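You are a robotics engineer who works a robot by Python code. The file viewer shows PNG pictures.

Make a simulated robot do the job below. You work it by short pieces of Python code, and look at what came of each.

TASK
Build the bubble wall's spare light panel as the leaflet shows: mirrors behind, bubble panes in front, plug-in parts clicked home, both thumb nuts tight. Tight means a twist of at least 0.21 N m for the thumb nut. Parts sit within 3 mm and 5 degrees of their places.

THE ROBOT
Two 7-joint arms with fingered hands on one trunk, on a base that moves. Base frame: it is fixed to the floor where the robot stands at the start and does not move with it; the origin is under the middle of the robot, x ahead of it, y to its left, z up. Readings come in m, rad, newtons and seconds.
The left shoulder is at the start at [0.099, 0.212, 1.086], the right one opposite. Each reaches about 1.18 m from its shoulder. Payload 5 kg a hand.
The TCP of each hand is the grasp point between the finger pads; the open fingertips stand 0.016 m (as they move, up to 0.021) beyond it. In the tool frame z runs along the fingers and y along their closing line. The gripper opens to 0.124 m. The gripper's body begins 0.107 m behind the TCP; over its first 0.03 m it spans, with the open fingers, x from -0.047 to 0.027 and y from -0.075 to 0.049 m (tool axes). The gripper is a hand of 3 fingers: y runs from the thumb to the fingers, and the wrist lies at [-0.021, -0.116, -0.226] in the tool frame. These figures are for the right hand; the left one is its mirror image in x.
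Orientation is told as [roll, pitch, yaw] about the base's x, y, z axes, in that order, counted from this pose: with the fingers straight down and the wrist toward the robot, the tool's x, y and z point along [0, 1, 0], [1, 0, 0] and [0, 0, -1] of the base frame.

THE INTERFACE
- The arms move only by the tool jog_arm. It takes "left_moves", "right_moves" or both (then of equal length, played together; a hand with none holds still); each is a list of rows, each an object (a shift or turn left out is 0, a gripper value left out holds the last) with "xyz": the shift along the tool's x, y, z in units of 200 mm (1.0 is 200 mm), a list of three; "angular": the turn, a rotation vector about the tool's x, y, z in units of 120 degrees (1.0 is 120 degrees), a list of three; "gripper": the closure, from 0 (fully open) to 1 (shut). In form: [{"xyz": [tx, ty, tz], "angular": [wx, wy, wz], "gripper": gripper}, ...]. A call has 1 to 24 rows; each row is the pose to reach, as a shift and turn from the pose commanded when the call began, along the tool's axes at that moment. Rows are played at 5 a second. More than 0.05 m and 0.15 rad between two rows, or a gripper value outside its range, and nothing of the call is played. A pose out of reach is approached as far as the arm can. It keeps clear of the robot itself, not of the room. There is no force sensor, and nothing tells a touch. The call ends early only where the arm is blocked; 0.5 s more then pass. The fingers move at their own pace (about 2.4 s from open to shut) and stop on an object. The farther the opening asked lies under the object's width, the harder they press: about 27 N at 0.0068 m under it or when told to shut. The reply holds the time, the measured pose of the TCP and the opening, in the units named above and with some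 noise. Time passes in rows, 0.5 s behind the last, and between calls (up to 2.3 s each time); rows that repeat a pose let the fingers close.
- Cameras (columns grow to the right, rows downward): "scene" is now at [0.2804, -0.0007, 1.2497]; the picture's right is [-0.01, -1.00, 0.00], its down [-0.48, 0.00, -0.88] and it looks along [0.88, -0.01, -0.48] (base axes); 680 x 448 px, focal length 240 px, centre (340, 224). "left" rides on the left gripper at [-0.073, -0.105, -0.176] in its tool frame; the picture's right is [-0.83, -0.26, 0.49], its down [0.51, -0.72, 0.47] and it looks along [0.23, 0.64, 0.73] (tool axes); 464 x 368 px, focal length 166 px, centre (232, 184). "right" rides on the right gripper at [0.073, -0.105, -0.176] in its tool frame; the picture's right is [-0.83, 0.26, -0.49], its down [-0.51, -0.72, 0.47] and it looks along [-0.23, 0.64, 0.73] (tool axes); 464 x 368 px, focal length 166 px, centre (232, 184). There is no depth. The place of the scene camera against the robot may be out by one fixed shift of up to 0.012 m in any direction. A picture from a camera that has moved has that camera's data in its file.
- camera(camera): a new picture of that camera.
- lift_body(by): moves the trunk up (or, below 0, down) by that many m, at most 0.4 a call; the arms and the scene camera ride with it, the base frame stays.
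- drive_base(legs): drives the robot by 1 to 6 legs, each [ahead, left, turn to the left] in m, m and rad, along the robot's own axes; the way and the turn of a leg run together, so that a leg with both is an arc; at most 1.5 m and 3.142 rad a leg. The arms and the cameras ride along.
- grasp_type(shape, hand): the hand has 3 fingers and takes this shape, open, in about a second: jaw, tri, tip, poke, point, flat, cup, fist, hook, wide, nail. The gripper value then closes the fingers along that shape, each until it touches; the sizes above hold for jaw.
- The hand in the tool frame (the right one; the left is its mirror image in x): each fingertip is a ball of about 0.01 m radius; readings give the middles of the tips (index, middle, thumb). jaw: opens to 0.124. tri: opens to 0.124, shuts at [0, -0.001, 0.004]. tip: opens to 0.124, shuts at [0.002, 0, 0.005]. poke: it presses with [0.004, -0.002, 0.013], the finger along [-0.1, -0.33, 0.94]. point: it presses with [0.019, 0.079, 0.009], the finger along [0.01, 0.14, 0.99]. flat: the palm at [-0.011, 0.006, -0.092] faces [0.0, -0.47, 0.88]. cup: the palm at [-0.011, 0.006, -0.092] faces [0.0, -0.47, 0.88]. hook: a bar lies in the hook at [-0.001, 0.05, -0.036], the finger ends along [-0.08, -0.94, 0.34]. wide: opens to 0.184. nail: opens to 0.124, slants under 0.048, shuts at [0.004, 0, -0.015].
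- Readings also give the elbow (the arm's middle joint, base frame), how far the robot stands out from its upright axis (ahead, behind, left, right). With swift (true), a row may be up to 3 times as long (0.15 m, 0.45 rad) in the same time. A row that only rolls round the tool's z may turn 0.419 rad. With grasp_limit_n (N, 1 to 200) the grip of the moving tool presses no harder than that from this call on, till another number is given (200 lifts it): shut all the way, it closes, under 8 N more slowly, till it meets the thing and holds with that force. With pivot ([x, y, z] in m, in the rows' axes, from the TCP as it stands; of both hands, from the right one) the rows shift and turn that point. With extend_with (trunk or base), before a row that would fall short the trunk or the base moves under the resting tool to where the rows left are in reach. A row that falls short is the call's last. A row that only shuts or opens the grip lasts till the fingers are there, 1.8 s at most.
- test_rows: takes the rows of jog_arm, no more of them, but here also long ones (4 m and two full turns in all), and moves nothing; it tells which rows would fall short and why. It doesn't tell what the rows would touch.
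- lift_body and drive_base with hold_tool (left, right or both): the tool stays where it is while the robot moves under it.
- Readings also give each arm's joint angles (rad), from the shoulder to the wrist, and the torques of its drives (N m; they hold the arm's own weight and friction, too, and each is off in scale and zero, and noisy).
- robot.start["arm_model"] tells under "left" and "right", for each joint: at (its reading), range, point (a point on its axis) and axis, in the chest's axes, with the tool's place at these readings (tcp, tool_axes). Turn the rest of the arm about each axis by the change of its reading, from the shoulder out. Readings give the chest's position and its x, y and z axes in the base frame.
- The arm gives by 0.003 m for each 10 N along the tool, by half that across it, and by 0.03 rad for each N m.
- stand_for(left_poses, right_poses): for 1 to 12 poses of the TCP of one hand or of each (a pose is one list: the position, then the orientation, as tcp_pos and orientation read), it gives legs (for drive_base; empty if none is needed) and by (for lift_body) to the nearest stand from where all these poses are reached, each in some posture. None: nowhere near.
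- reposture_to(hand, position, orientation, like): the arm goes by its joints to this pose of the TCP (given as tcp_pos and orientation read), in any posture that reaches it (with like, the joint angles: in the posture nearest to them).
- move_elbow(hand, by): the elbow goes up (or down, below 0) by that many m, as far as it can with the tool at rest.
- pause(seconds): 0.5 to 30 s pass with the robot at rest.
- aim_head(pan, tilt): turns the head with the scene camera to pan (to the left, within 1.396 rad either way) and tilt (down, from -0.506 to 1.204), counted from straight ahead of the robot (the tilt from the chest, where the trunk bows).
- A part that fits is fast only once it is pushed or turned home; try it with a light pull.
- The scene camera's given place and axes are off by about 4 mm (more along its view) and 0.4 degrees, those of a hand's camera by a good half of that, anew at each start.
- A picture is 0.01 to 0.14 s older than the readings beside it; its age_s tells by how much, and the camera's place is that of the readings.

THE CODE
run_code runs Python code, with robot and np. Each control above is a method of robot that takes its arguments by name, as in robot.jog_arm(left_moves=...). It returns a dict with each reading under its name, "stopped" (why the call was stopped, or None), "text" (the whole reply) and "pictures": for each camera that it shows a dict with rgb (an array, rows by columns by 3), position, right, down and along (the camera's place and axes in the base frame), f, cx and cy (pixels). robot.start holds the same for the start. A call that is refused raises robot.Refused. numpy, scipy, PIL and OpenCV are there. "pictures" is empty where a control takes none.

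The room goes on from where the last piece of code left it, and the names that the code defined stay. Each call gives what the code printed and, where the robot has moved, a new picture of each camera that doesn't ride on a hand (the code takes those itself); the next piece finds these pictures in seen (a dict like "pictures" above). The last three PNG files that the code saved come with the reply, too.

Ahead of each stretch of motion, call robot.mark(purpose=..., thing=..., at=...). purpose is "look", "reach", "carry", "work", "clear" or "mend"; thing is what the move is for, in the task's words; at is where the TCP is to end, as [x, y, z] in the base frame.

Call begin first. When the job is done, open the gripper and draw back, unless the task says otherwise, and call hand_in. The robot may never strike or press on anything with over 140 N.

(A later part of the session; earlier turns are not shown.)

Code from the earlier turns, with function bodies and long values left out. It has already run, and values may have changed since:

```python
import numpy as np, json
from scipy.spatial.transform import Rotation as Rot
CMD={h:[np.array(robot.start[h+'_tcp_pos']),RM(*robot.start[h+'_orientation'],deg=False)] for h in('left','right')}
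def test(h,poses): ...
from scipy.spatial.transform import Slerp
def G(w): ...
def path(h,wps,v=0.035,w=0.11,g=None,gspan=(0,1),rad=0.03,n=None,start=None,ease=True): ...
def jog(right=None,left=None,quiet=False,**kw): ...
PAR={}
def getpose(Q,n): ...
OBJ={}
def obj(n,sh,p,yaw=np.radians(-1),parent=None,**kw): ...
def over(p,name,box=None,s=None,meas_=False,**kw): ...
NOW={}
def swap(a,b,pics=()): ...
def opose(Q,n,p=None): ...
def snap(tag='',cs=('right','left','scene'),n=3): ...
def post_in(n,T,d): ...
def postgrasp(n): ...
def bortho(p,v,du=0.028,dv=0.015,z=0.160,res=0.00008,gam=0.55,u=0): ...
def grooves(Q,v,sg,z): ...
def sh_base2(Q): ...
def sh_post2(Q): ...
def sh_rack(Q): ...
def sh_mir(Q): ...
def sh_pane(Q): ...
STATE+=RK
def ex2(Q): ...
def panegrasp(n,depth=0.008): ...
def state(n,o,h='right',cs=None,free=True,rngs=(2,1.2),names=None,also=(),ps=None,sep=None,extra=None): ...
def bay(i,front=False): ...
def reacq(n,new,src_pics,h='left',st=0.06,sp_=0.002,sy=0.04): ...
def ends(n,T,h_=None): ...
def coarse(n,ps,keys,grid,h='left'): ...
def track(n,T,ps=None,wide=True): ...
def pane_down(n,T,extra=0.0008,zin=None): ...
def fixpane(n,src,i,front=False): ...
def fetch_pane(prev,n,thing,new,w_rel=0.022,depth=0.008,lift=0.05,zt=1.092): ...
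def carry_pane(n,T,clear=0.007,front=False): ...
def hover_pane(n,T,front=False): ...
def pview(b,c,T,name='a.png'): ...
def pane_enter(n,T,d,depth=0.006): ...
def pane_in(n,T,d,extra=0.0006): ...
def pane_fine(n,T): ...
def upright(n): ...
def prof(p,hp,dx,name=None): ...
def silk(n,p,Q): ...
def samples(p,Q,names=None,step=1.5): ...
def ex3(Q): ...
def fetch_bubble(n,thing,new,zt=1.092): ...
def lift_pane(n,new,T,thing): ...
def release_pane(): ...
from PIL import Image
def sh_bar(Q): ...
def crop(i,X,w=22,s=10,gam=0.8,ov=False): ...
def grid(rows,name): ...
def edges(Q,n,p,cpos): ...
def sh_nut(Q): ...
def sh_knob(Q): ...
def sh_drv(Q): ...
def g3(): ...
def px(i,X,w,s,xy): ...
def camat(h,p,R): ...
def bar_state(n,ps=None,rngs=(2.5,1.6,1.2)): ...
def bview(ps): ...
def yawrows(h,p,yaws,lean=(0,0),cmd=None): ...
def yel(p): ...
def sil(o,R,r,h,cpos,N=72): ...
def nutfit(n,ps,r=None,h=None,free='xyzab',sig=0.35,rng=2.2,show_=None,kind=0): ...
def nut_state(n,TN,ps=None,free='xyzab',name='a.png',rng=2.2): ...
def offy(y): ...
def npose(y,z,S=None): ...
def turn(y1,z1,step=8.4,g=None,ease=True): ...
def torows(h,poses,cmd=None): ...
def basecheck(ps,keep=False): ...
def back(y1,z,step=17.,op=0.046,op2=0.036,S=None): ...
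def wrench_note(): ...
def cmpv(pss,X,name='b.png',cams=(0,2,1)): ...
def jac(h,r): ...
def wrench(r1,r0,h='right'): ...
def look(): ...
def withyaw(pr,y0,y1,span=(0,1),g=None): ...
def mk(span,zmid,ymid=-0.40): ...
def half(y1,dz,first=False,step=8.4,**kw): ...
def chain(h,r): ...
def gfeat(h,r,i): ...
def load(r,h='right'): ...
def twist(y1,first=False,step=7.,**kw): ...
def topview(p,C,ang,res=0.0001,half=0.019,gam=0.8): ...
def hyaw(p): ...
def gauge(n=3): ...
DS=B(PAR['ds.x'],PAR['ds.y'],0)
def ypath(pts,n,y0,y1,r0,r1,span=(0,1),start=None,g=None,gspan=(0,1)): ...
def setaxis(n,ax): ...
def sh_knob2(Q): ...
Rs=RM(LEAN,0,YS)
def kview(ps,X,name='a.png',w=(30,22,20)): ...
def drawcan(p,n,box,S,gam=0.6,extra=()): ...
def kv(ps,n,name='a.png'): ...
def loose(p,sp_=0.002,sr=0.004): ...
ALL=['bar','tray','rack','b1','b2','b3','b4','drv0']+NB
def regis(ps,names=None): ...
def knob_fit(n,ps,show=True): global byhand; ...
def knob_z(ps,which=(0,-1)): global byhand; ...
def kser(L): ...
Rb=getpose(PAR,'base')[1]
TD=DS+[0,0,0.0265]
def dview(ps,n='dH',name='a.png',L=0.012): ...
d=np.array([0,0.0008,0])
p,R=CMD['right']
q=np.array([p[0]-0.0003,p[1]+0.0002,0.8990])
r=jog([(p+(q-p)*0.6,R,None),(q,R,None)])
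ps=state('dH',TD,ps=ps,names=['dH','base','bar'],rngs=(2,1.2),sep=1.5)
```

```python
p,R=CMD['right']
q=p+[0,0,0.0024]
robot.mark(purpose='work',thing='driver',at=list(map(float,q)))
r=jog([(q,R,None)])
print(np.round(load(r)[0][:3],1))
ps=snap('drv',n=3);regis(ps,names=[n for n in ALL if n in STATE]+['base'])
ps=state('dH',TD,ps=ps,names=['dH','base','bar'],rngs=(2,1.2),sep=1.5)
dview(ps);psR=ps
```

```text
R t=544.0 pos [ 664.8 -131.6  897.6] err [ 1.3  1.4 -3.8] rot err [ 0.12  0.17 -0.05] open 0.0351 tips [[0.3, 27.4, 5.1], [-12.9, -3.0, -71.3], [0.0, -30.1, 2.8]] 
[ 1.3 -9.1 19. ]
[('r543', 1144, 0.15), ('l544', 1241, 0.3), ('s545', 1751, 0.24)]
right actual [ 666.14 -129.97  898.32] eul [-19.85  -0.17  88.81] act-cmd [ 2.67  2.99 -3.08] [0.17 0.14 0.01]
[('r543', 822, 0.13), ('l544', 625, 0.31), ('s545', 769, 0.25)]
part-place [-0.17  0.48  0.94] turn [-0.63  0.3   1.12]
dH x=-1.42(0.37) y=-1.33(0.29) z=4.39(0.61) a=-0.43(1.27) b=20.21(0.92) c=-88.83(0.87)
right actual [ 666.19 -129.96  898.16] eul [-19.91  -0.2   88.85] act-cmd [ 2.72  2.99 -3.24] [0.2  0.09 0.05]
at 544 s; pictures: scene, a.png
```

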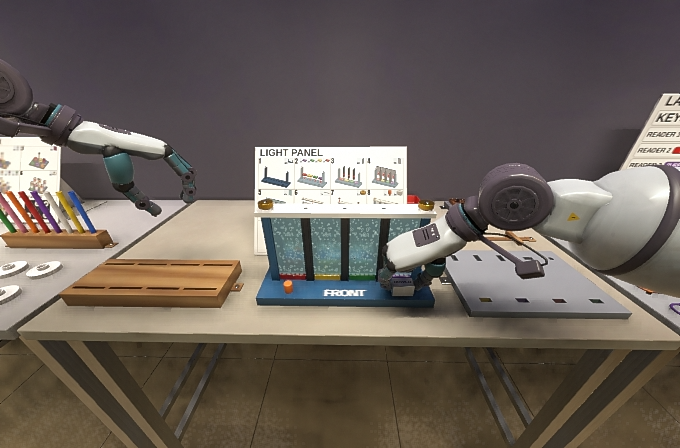

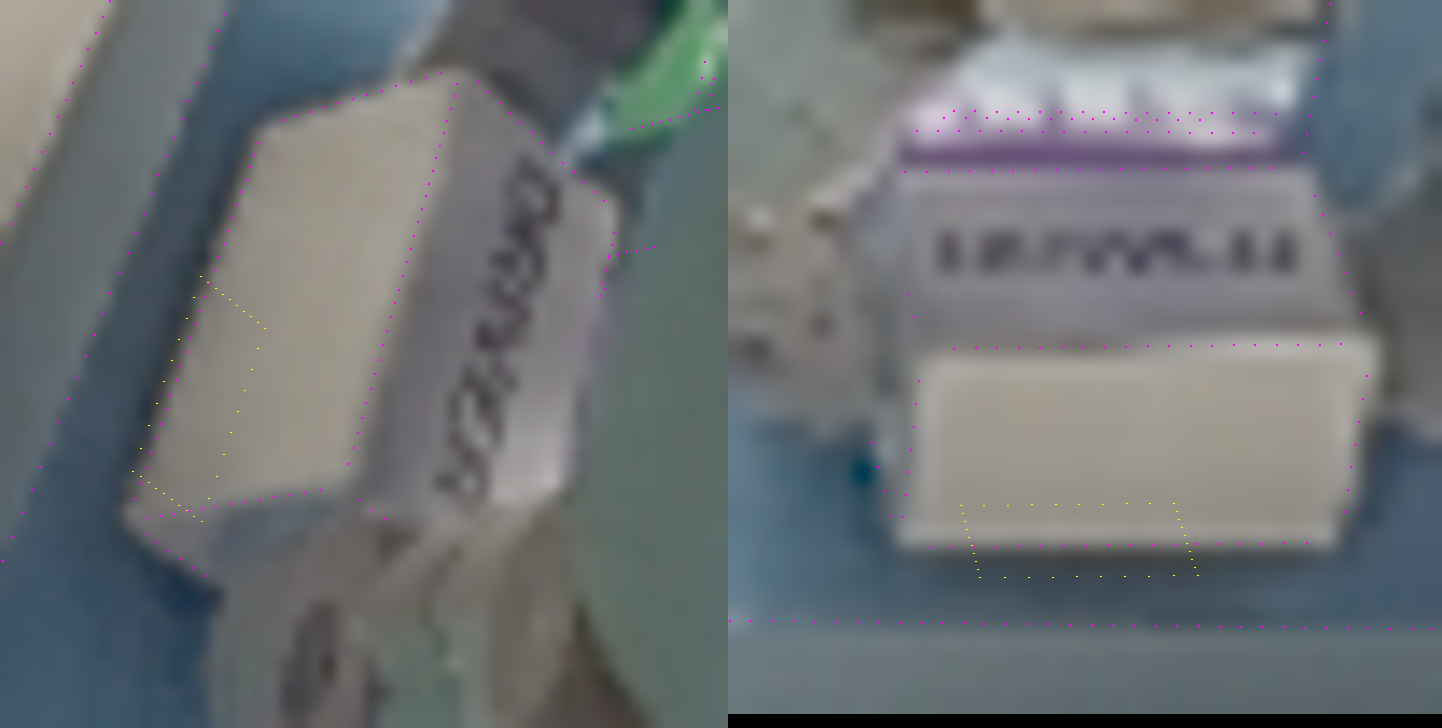

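```python
p,R=CMD['right']
q=np.array([p[0],p[1],0.8950])
robot.mark(purpose='work',thing='driver',at=list(map(float,q)))
r=jog([(q,R,None)])
print(np.round(load(r)[0][:3],1))
ps=snap('drv',n=4);regis(ps,names=[n for n in ALL if n in STATE]+['base'])
ps=state('dH',TD,ps=ps,names=['dH','base','bar'],rngs=(2,1.2),sep=1.5)
dview(ps);psS=ps
```

```text
R t=544.4 pos [ 664.5 -131.5  897.2] err [1.  1.5 2.2] rot err [ 0.11 -0.23 -0.16] open 0.0351 tips [[0.3, 27.4, 5.1], [-12.9, -3.0, -71.3], [-0.8, -30.1, 2.9]] 
[ 4.  -3.1  2.5]
[('r546', 1139, 0.17), ('l547', 1241, 0.31), ('s548', 1751, 0.23)]
right actual [ 665.86 -129.88  898.16] eul [-20.16  -0.16  88.7 ] act-cmd [2.39 3.07 3.16] [ 0.16 -0.17 -0.1 ]
[('r546', 809, 0.15), ('l547', 626, 0.35), ('s548', 762, 0.23)]
part-place [-0.06  0.59  1.48] turn [-0.69  1.21  1.34]
dH x=-1.34(0.39) y=-2.07(0.29) z=4.77(0.65) a=-0.32(1.27) b=21.42(0.91) c=-88.43(0.87)
right actual [ 665.77 -129.93  898.08] eul [-20.21  -0.17  88.71] act-cmd [2.29 3.03 3.08] [ 0.17 -0.21 -0.09]
at 544 s; pictures: scene, a.png
```

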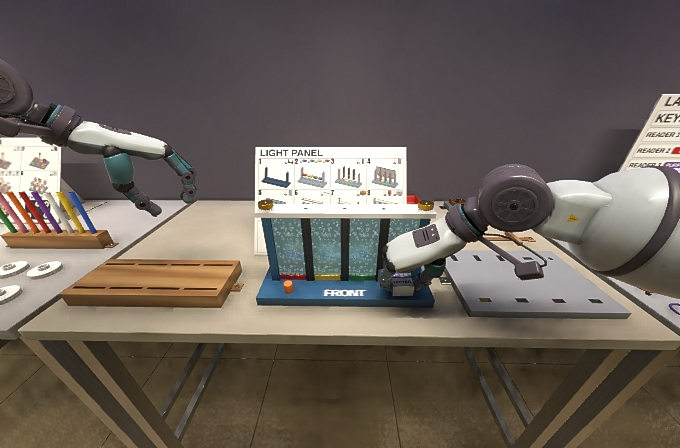

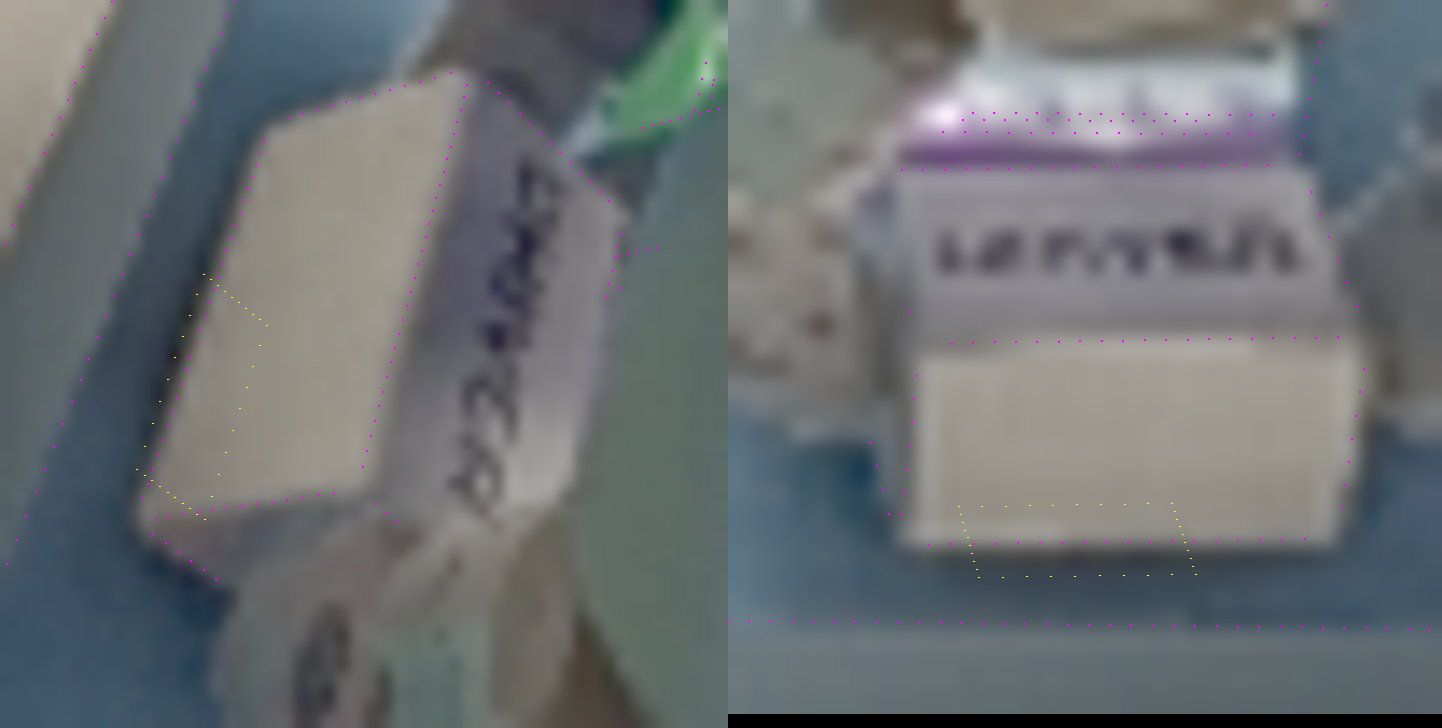

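```python
p,R=CMD['right']
q=np.array([p[0]+0.0004,p[1]-0.0008,0.8792])
robot.mark(purpose='work',thing='driver',at=list(map(float,q)))
r=jog([(p+(q-p)*t,R,None) for t in (0.3,0.6,0.85,1.0)])
print(np.round(load(r)[0][:3],1))
ps=snap('drv',n=4);regis(ps,names=[n for n in ALL if n in STATE]+['base'])
ps=state('dH',TD,ps=ps,names=['dH','base','bar'],rngs=(2,1.2),sep=1.5)
dview(ps);psT=ps
```

```text
R t=545.5 pos [ 663.4 -133.1  894.2] err [-0.5  0.7 15. ] rot err [ 0.61 -0.7  -0.34] open 0.0353 tips [[0.3, 27.4, 5.1], [-12.9, -3.0, -71.3], [-2.1, -30.2, 2.8]] 
[  7.9   2.7 -26.6]
[('r549', 1138, 0.16), ('l550', 1242, 0.31), ('s551', 1717, 0.24)]
right actual [ 665.77 -130.36  895.41] eul [-20.68  -0.64  88.47] act-cmd [ 1.9   3.4  16.21] [ 0.62 -0.69 -0.33]
[('r549', 796, 0.14), ('l550', 614, 0.35), ('s551', 758, 0.27)]
part-place [0.63 0.33 0.19] turn [-0.37  1.45  1.77]
dH x=-1.03(0.40) y=-3.24(0.32) z=5.83(0.64) a=-0.21(1.25) b=22.18(1.02) c=-87.76(0.85)
right actual [ 665.77 -130.42  895.4 ] eul [-20.72  -0.63  88.51] act-cmd [ 1.89  3.33 16.2 ] [ 0.62 -0.73 -0.29]
at 546 s; pictures: scene, a.png
```

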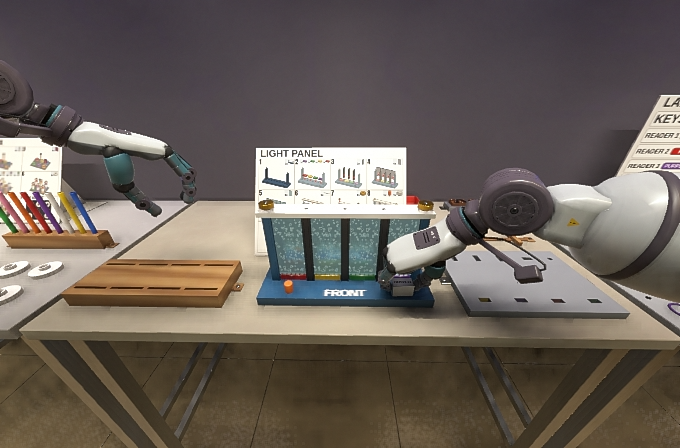

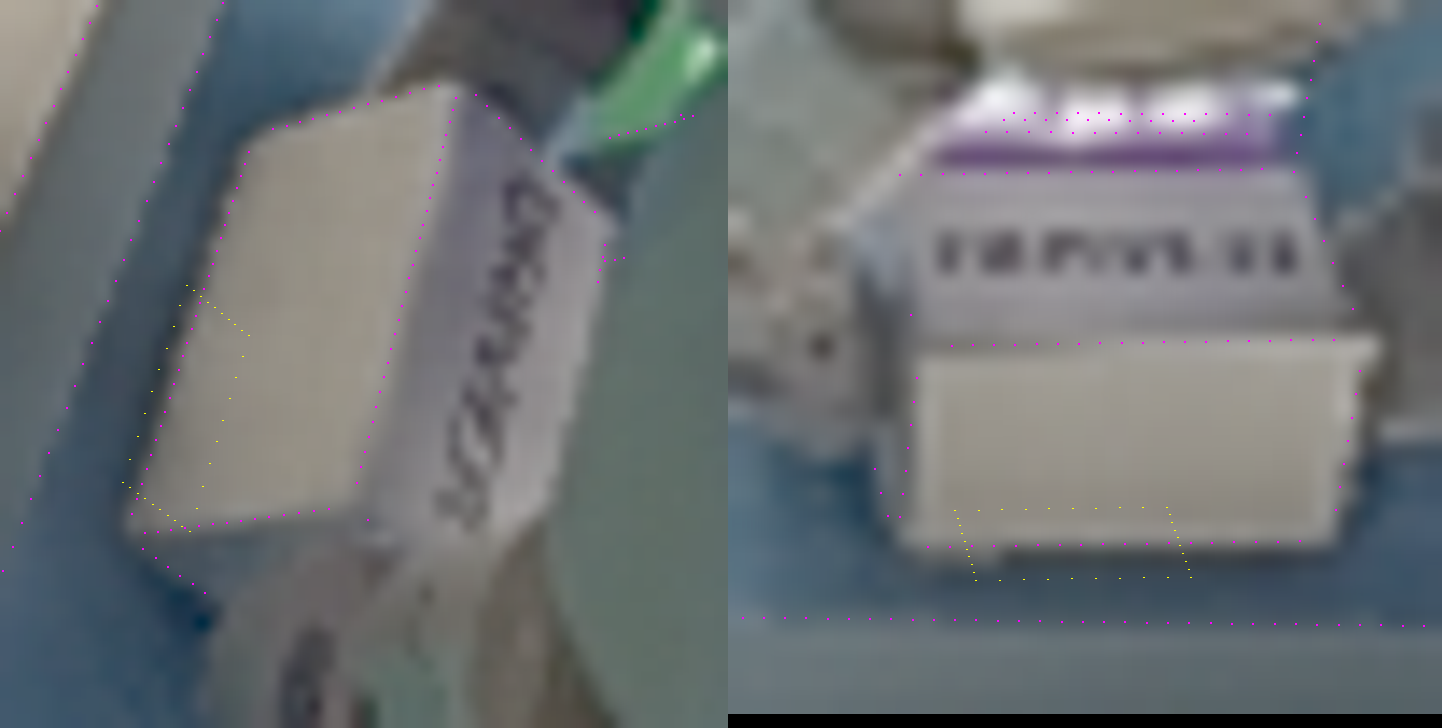

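```python
p,R=CMD['right']
q=np.array([0.6635,-0.1330,0.9014])
robot.mark(purpose='work',thing='driver',at=list(map(float,q)))
r=jog([(p+(q-p)*t,R,None) for t in (0.45,0.8,1.0,1.0)])
print(np.round(load(r)[0][:3],1))
ps=snap('drv',n=4);regis(ps,names=[n for n in ALL if n in STATE]+['base'])
ps=state('dH',TD,ps=ps,names=['dH','base','bar'],rngs=(2,1.2),sep=1.5)
dview(ps);psU=ps
```

```text
R t=546.5 pos [ 665.6 -130.8  897.6] err [ 2.1  2.2 -3.8] rot err [0.12 0.17 0.01] open 0.0349 tips [[0.3, 27.4, 5.1], [-12.9, -3.0, -71.3], [-1.3, -30.0, 3.1]] 
[ 2.8 -9.2 18.9]
[('r552', 1160, 0.17), ('l553', 1262, 0.29), ('s554', 1750, 0.24)]
right actual [ 666.07 -130.17  898.62] eul [-19.79  -0.21  88.75] act-cmd [ 2.57  2.83 -2.78] [ 0.21  0.21 -0.05]
[('r552', 822, 0.14), ('l553', 638, 0.29), ('s554', 765, 0.24)]
part-place [0.1  0.46 1.32] turn [-0.74  1.06  1.12]
dH x=-1.21(0.38) y=-1.70(0.28) z=4.27(0.62) a=-0.55(1.23) b=20.87(0.88) c=-88.75(0.84)
right actual [ 666.06 -130.18  898.52] eul [-19.81  -0.24  88.78] act-cmd [ 2.56  2.82 -2.88] [ 0.24  0.18 -0.02]
at 546 s; pictures: scene, a.png
```

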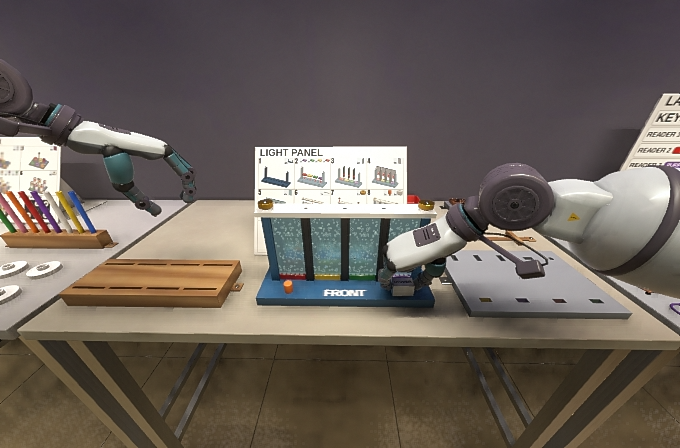

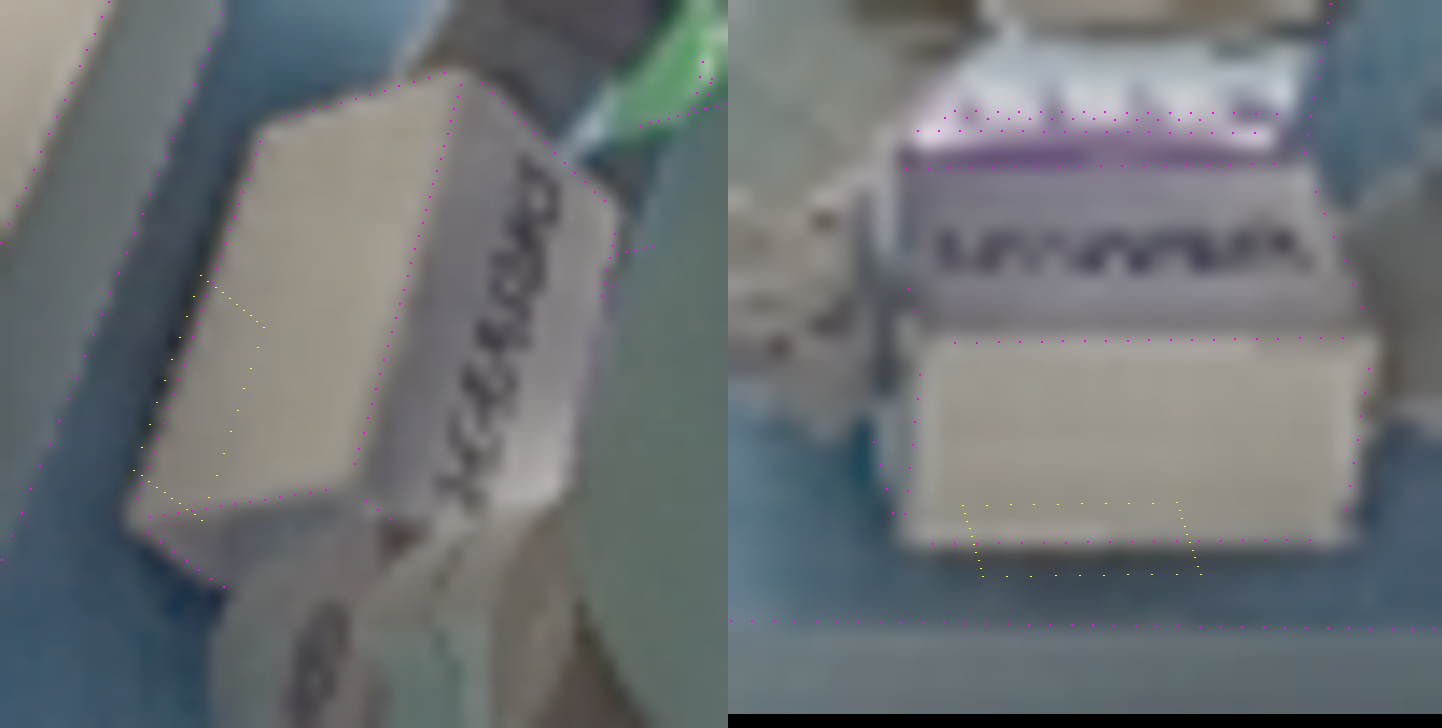

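```python
p,R=CMD['right']
q=p+[0,0,0.0025]
robot.mark(purpose='work',thing='driver',at=list(map(float,q)))
r=jog([(q,R,None)])
print(np.round(load(r)[0][:3],1))
ps=snap('drv',n=4);regis(ps,names=[n for n in ALL if n in STATE]+['base'])
ps=state('dH',TD,ps=ps,names=['dH','base','bar'],rngs=(2,1.2),sep=1.5)
dview(ps)
```

```text
R t=547.1 pos [ 665.  -133.   903.7] err [ 1.5  0.  -0.2] rot err [ 0.29 -0.    0.07] open 0.0348 tips [[0.3, 27.4, 5.1], [-12.9, -3.0, -71.3], [-1.3, -30.0, 3.1]] 
[ 3.2 -6.4  9.5]
[('r555', 1163, 0.17), ('l556', 1245, 0.33), ('s557', 1761, 0.23)]
right actual [ 665.64 -130.4   905.4 ] eul [-20.07  -0.19  88.76] act-cmd [2.14 2.6  1.5 ] [ 0.19 -0.07 -0.04]
[('r555', 803, 0.14), ('l556', 622, 0.43), ('s557', 745, 0.24)]
part-place [-0.3   0.22  8.45] turn [-1.21  0.24  1.73]
dH x=-1.24(0.36) y=-1.85(0.30) z=4.68(0.62) a=-0.80(1.19) b=20.39(0.98) c=-88.12(0.80)
right actual [ 665.68 -130.39  905.22] eul [-20.16  -0.23  88.8 ] act-cmd [2.18 2.61 1.32] [ 0.23 -0.16 -0.  ]
at 547 s; pictures: scene, a.png
```

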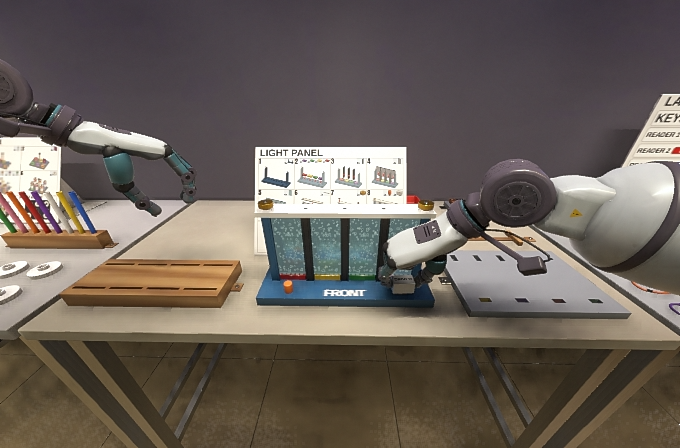

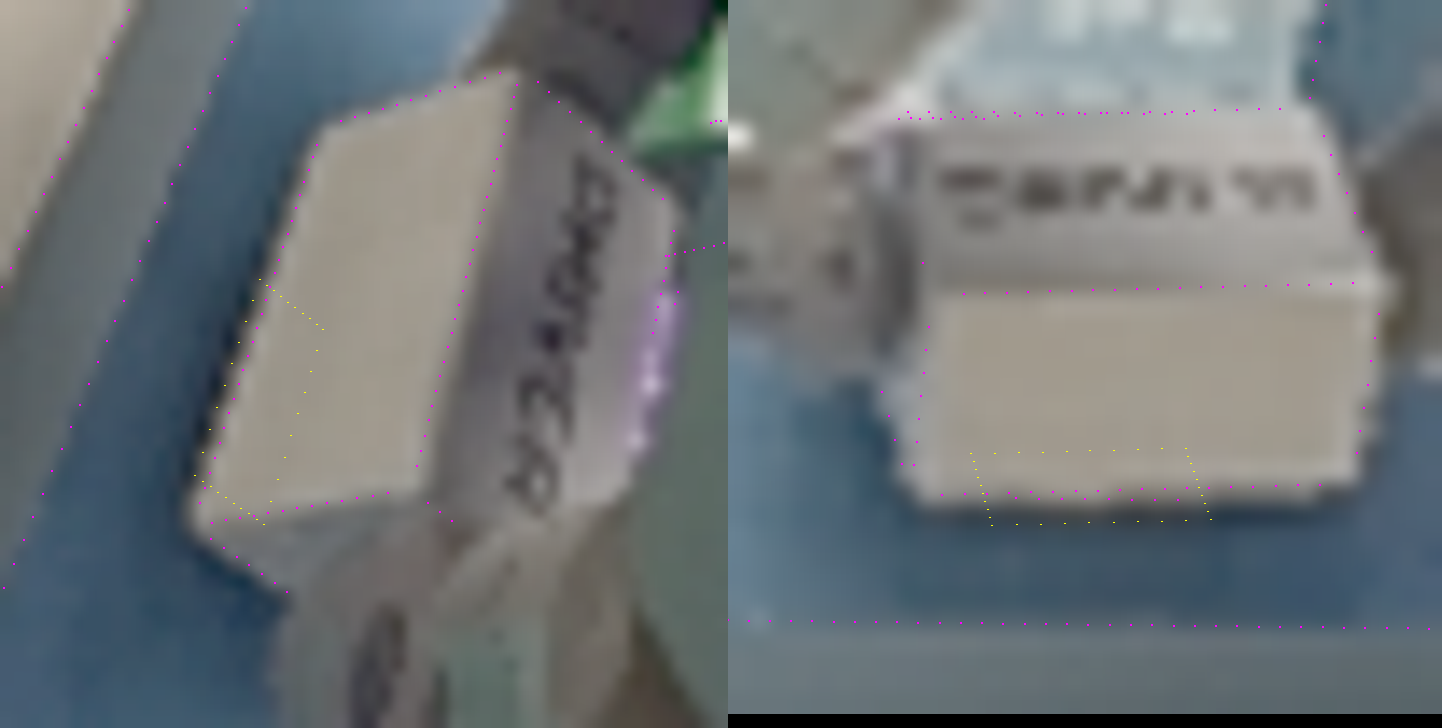

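```python
p,R=CMD['right']
w,Rw=opose(PAR,'dH',NOW);tp=NOW['tool']['right'][0]
dR=Rot.from_euler('xyz',[0.9,-0.2,-1.6],degrees=True).as_matrix()
tip=w-Rw[:,2]*0.036
shift=(tip+dR@(tp-tip))-tp
Rd=dR@R
q=p+shift+[0,0,0.006];print(np.round(shift*1000,2))
robot.mark(purpose='mend',thing='driver',at=list(map(float,q)))
r=jog([(p+shift*0.6+[0,0,0.0035],Slerp([0,1],Rot.from_matrix([R,Rd]))(0.6).as_matrix(),None),(q,Rd,None)])
print(np.round(load(r)[0][:3],1))
ps=snap('drv',n=4);regis(ps,names=[n for n in ALL if n in STATE]+['base'])
ps=state('dH',TD,ps=ps,names=['dH','base','bar'],rngs=(2,1.2),sep=1.5)
dview(ps)
w,Rw=opose(PAR,'dH',NOW);print('tip',np.round(Rb.T@(w-Rw[:,2]*0.038-DS)*1000,2))
```

```text
[-0.07 -0.49  0.03]
R t=547.8 pos [ 664.9 -133.2  911.2] err [1.5 0.3 1.3] rot err [-0.04  0.13  0.18] open 0.0349 tips [[0.3, 27.4, 5.1], [-12.9, -3.0, -71.3], [-1.8, -29.7, 3.1]] 
[ 3.5 -5.8  9.2]
[('r558', 1116, 0.18), ('l559', 1242, 0.34), ('s560', 1761, 0.21)]
right actual [ 665.67 -131.06  911.27] eul [-20.04  -0.95  87.41] act-cmd [2.23 2.43 1.34] [0.05 0.14 0.2 ]
[('r558', 750, 0.17), ('l559', 621, 0.43), ('s560', 763, 0.23)]
part-place [-0.27 -0.64 14.29] turn [ 0.09 -0.14  0.61]
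dH x=-1.35(0.35) y=-1.80(0.30) z=4.71(0.60) a=-0.17(1.13) b=20.01(0.95) c=-87.89(0.81)
right actual [ 665.79 -131.07  911.07] eul [-20.13  -0.99  87.46] act-cmd [2.36 2.41 1.14] [0.09 0.05 0.26]
tip [-0.17 -0.58  2.79]
at 548 s; pictures: scene, a.png
```

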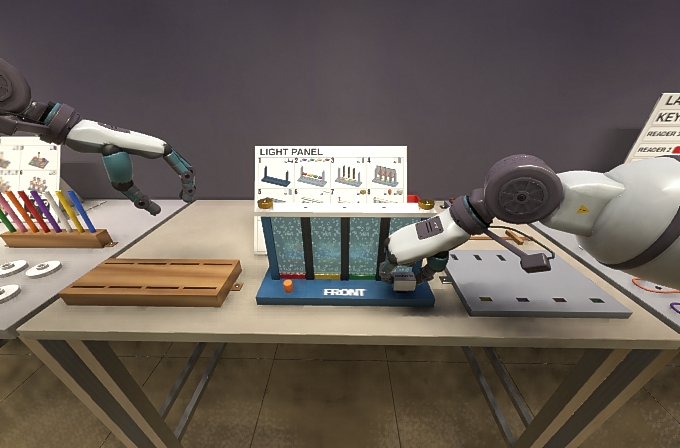

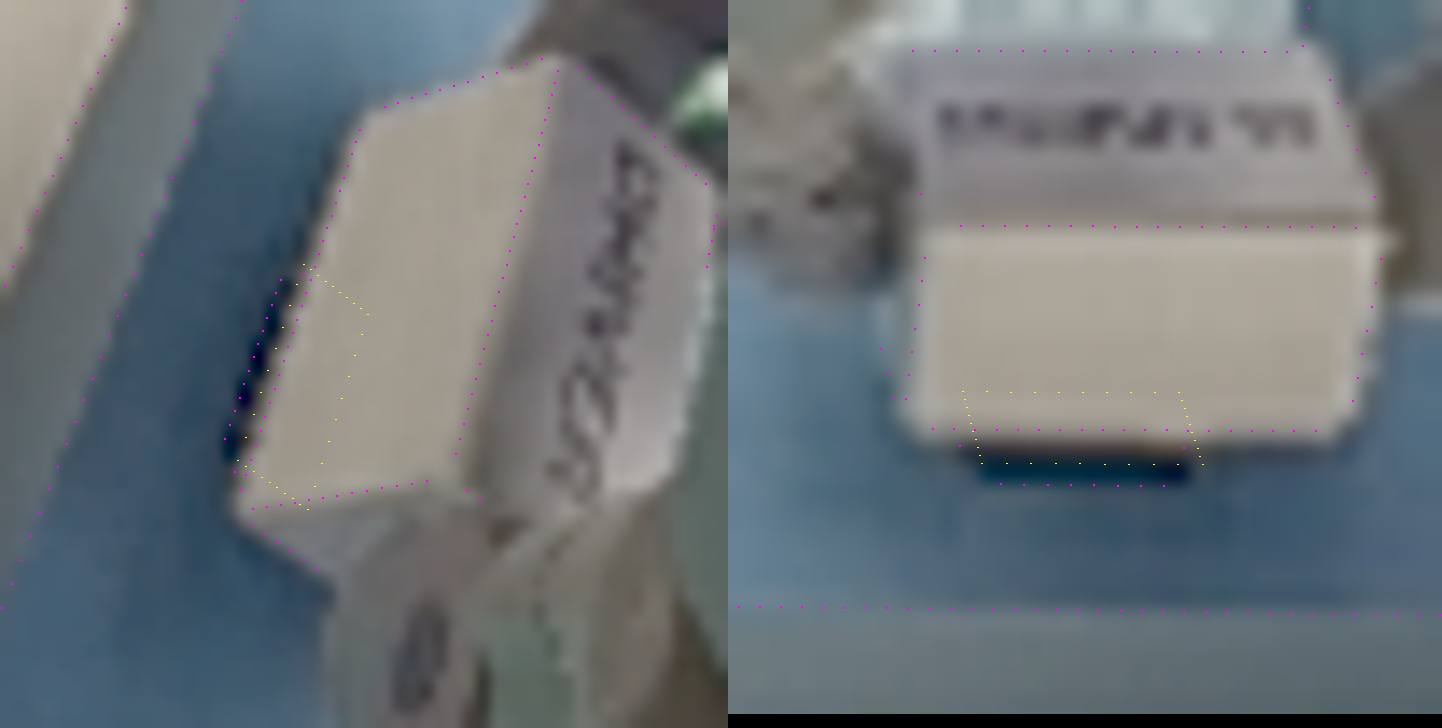

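```python
p,R=CMD['right']
d=np.array([0.0003,0.0006,0])
q=np.array([p[0]+0.0006,p[1]+0.0002,0.8815])
robot.mark(purpose='work',thing='driver',at=list(map(float,q)))
r=jog([(p+d+[0,0,-z],R,None) for z in (0.002,0.005,0.0085,0.012)])
F=load(r)[0][:3];print(np.round(F,1))
ps=snap('drv',n=2);regis(ps,names=[n for n in ALL if n in STATE]+['base'])
ps=state('dH',TD,ps=ps,names=['dH','base','bar'],rngs=(2,1.2),sep=1.5)
w,Rw=opose(PAR,'dH',NOW)
if w[2]-TD[2]<0.0075:
    p,R=CMD['right']
    r=jog([(p+(q-p)*t,R,None) for t in (0.3,0.6,0.85,1.0)])
    print(np.round(load(r)[0][:3],1))
    ps=snap('drv',n=4);regis(ps,names=[n for n in ALL if n in STATE]+['base'])
    ps=state('dH',TD,ps=ps,names=['dH','base','bar'],rngs=(2,1.2),sep=1.5)
dview(ps)
```

```text
R t=549.1 pos [ 663.2 -132.1  900.9] err [-0.5  0.8  3. ] rot err [ 0.07 -0.05 -0.17] open 0.0349 tips [[0.3, 27.4, 5.1], [-12.9, -3.0, -71.3], [-1.8, -29.7, 3.1]] 
[ 5.9 -3.5  1.3]
[('r561', 1164, 0.24), ('l562', 1234, 0.34), ('s563', 1755, 0.22)]
right actual [ 665.79 -129.89  901.64] eul [-20.26  -0.95  87.05] act-cmd [2.05 3.   3.71] [ 0.04 -0.08 -0.16]
[('r561', 803, 0.16), ('l562', 619, 0.45), ('s563', 756, 0.22)]
part-place [0.09 0.57 5.24] turn [-0.52  1.21  0.61]
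dH x=-1.37(0.38) y=-2.37(0.30) z=5.21(0.62) a=-0.63(1.27) b=21.59(0.96) c=-87.47(0.85)
right actual [ 665.85 -129.82  901.34] eul [-20.36  -1.    87.07] act-cmd [2.11 3.06 3.42] [ 0.08 -0.18 -0.13]
R t=550.3 pos [ 664.2 -131.3  894.2] err [ 0.2  2.  12.7] rot err [ 0.38 -0.64 -0.07] open 0.0355 tips [[0.3, 27.4, 5.1], [-12.9, -3.0, -71.3], [-3.0, -30.1, 3.6]] 
[ 10.1   2.1 -20.6]
[('r564', 1159, 0.17), ('l565', 1233, 0.33), ('s566', 1730, 0.24)]
right actual [ 665.62 -130.08  895.54] eul [-20.77  -1.35  87.04] act-cmd [ 1.59  3.2  14.04] [ 0.42 -0.61 -0.17]
[('r564', 787, 0.16), ('l565', 603, 0.39), ('s566', 764, 0.26)]
part-place [0.34 0.49 0.14] turn [-0.24 -0.17  1.55]
dH x=-1.08(0.39) y=-3.13(0.35) z=5.74(0.64) a=-0.35(1.29) b=20.68(1.18) c=-86.46(0.86)
right actual [ 665.6  -130.11  895.49] eul [-20.8   -1.37  87.07] act-cmd [ 1.57  3.18 13.99] [ 0.43 -0.64 -0.14]
at 550 s; pictures: scene, a.png
```

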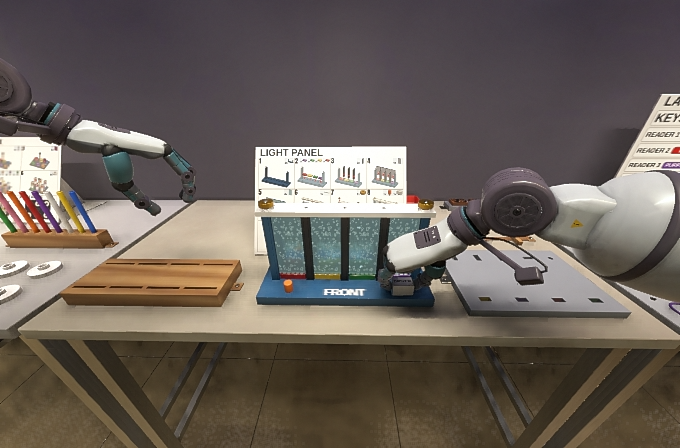

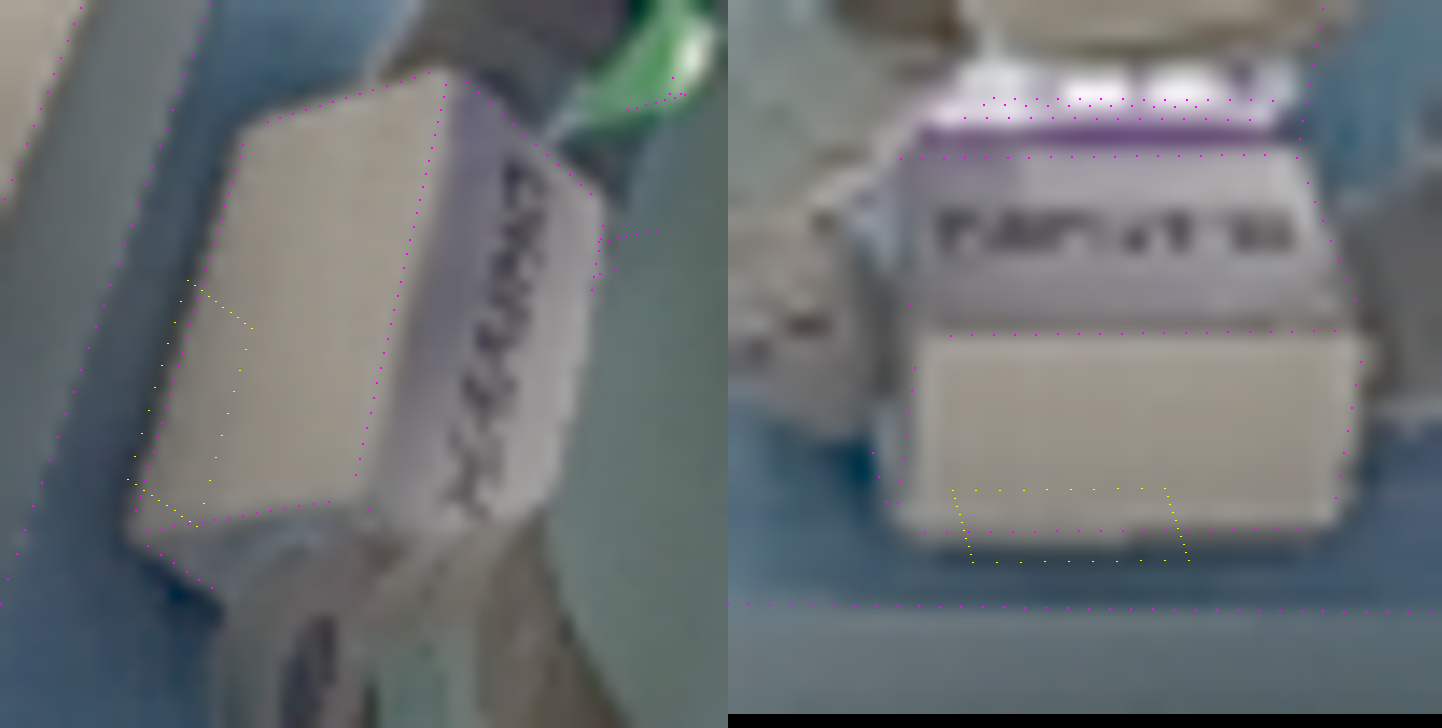

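```python
p,R=CMD['right']
q=np.array([0.6635,-0.1332,0.8981])
robot.mark(purpose='work',thing='driver',at=list(map(float,q)))
r=jog([(p+(q-p)*t,R,None) for t in (0.5,0.85,1.0)])
print(np.round(load(r)[0][:3],1))
ps=snap('drv',n=4);regis(ps,names=[n for n in ALL if n in STATE]+['base'])
ps=state('dH',TD,ps=ps,names=['dH','base','bar'],rngs=(2,1.2),sep=1.5)
dview(ps)
```

```text
R t=551.2 pos [ 664.3 -132.5  896.5] err [ 0.8  0.7 -1.6] rot err [0.07 0.07 0.06] open 0.035 tips [[0.3, 27.4, 5.1], [-12.9, -3.0, -71.3], [-2.2, -30.9, 3.2]] 
[ 3.7 -7.3 14.7]
[('r567', 1175, 0.16), ('l568', 1234, 0.3), ('s569', 1752, 0.21)]
right actual [ 666.1  -129.89  897.08] eul [-20.11  -1.07  87.21] act-cmd [ 2.6   3.31 -1.02] [0.17 0.07 0.01]
[('r567', 795, 0.15), ('l568', 618, 0.37), ('s569', 770, 0.23)]
part-place [0.57 0.5  0.24] turn [-0.03  1.2   0.93]
dH x=-1.34(0.40) y=-2.34(0.31) z=4.60(0.64) a=-0.20(1.28) b=21.39(0.98) c=-87.33(0.87)
right actual [ 666.12 -129.92  896.94] eul [-20.16  -1.1   87.25] act-cmd [ 2.62  3.28 -1.16] [0.19 0.01 0.04]
at 551 s; pictures: scene, a.png
```

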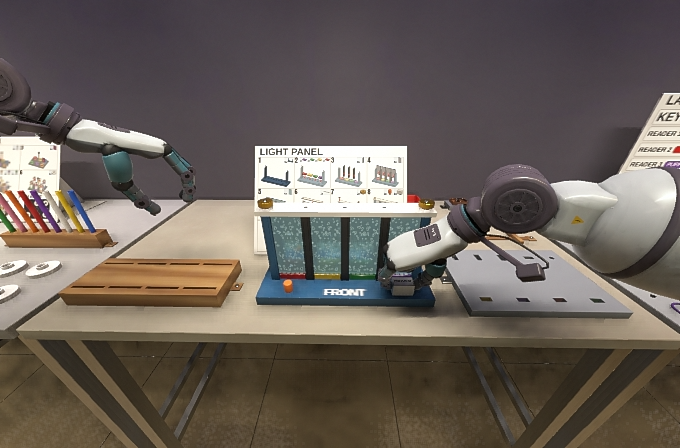

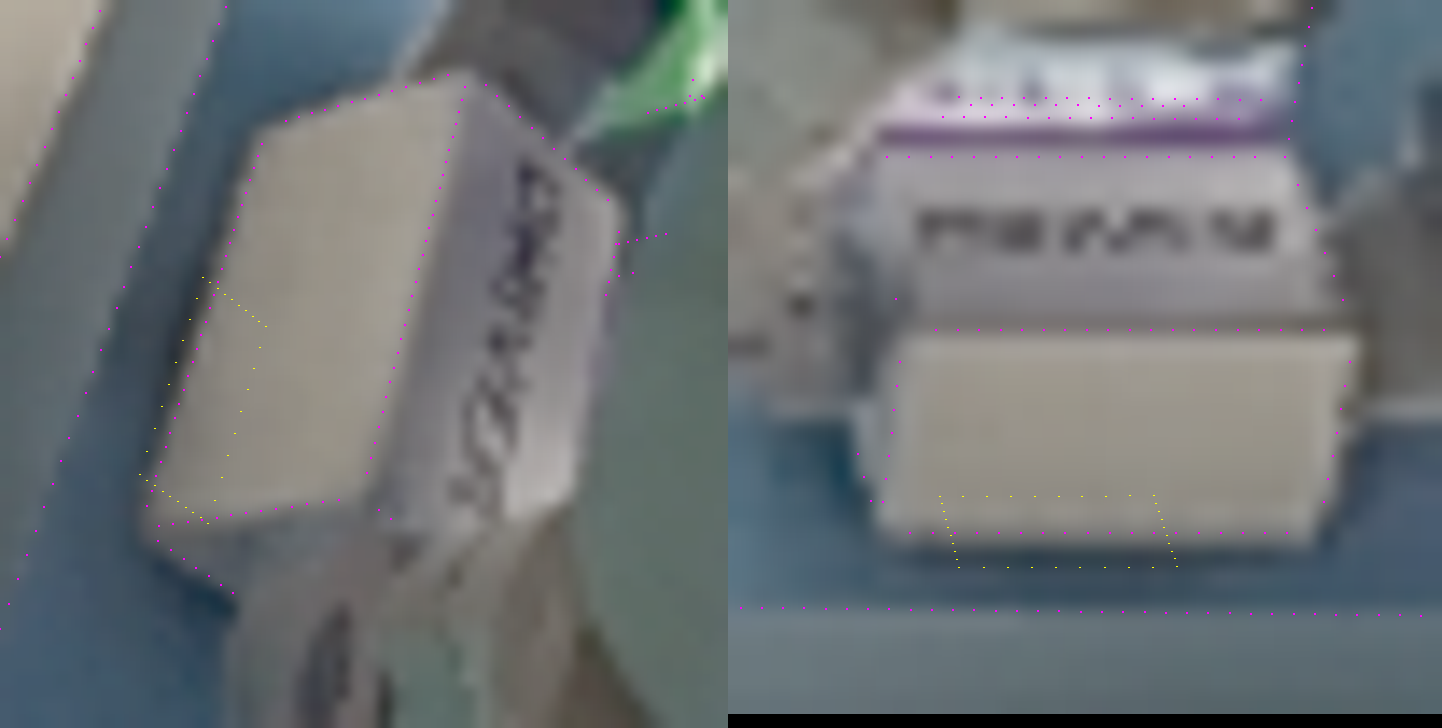

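```python
p,R=CMD['right']
w,Rw=opose(PAR,'dH',NOW);ob,Rb=getpose(PAR,'base')
obj('drv',OBJ['drv0'][0],Rb.T@(w-ob),parent='base',sp_=0.002,st=0.03,sy=0.03)
swap('dH','drv')
q=p+[-0.0003,0,-0.0017]
E=np.array([0.60,-0.27,1.00])
robot.mark(purpose='clear',thing='driver',at=list(map(float,E)))
rows=[(q,R,G(0.044)),(q,R,G(0.058)),(q+[-0.001,0,0.003],R,G(0.066))]
rows+=path('right',[(q+[-0.014,-0.001,0.045],R,0.025),(E,Rs)],v=0.032,start=(rows[-1][0],R),g=(G(0.066),G(0.09)))
for a in rows: print(np.round(a[0]*1000),round(a[2],2))
t=test('right',rows);print(t)
assert 'every row is in reach' in t
r=jog(rows)
ps=snap('end',n=6);regis(ps,names=[n for n in ALL if n in STATE]+['base'])
over(ps[2],None,(245,185,445,315),7,gam=0.8).save('a.png')
Image.fromarray(np.asarray(ps[0]['rgb']).astype(np.uint8)).resize((1392,1104),Image.BICUBIC).save('b.png')
Image.fromarray(np.asarray(ps[1]['rgb']).astype(np.uint8)).resize((1392,1104),Image.BICUBIC).save('c.png')
```

```text
[ 663. -133.  896.] 0.65
[ 663. -133.  896.] 0.53
[ 662. -133.  899.] 0.47
[ 657. -134.  915.] 0.44
[ 649. -140.  939.] 0.42
[ 639. -164.  954.] 0.4
[ 629. -190.  965.] 0.37
[ 620. -215.  976.] 0.35
[ 610. -241.  988.] 0.32
[ 603. -261.  996.] 0.3
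[ 600. -270. 1000.] 0.27
every row is in reach
right fingertips at the last pose, as now bent (base frame): [[0.602, -0.243, 0.995], [0.589, -0.273, 1.071], [0.603, -0.301, 0.998]]
R t=554.8 pos [ 600.2 -269.5  998.8] err [ 0.2  0.5 -1.2] rot err [ 0.11  0.   -0.11] open 0.0911 tips [[-0.3, 54.6, 5.4], [-13.1, -4.4, -57.5], [0.6, -56.3, 3.7]] 
[('r570', 1004, 0.13), ('l571', 1286, 0.31), ('s572', 1899, 0.22)]
right actual [ 602.24 -267.52  999.41] eul [-20.01  -0.36  88.73] act-cmd [ 2.24  2.48 -0.59] [ 0.36 -0.02 -0.07]
at 555 s; pictures: scene, a.png, b.png, c.png
```

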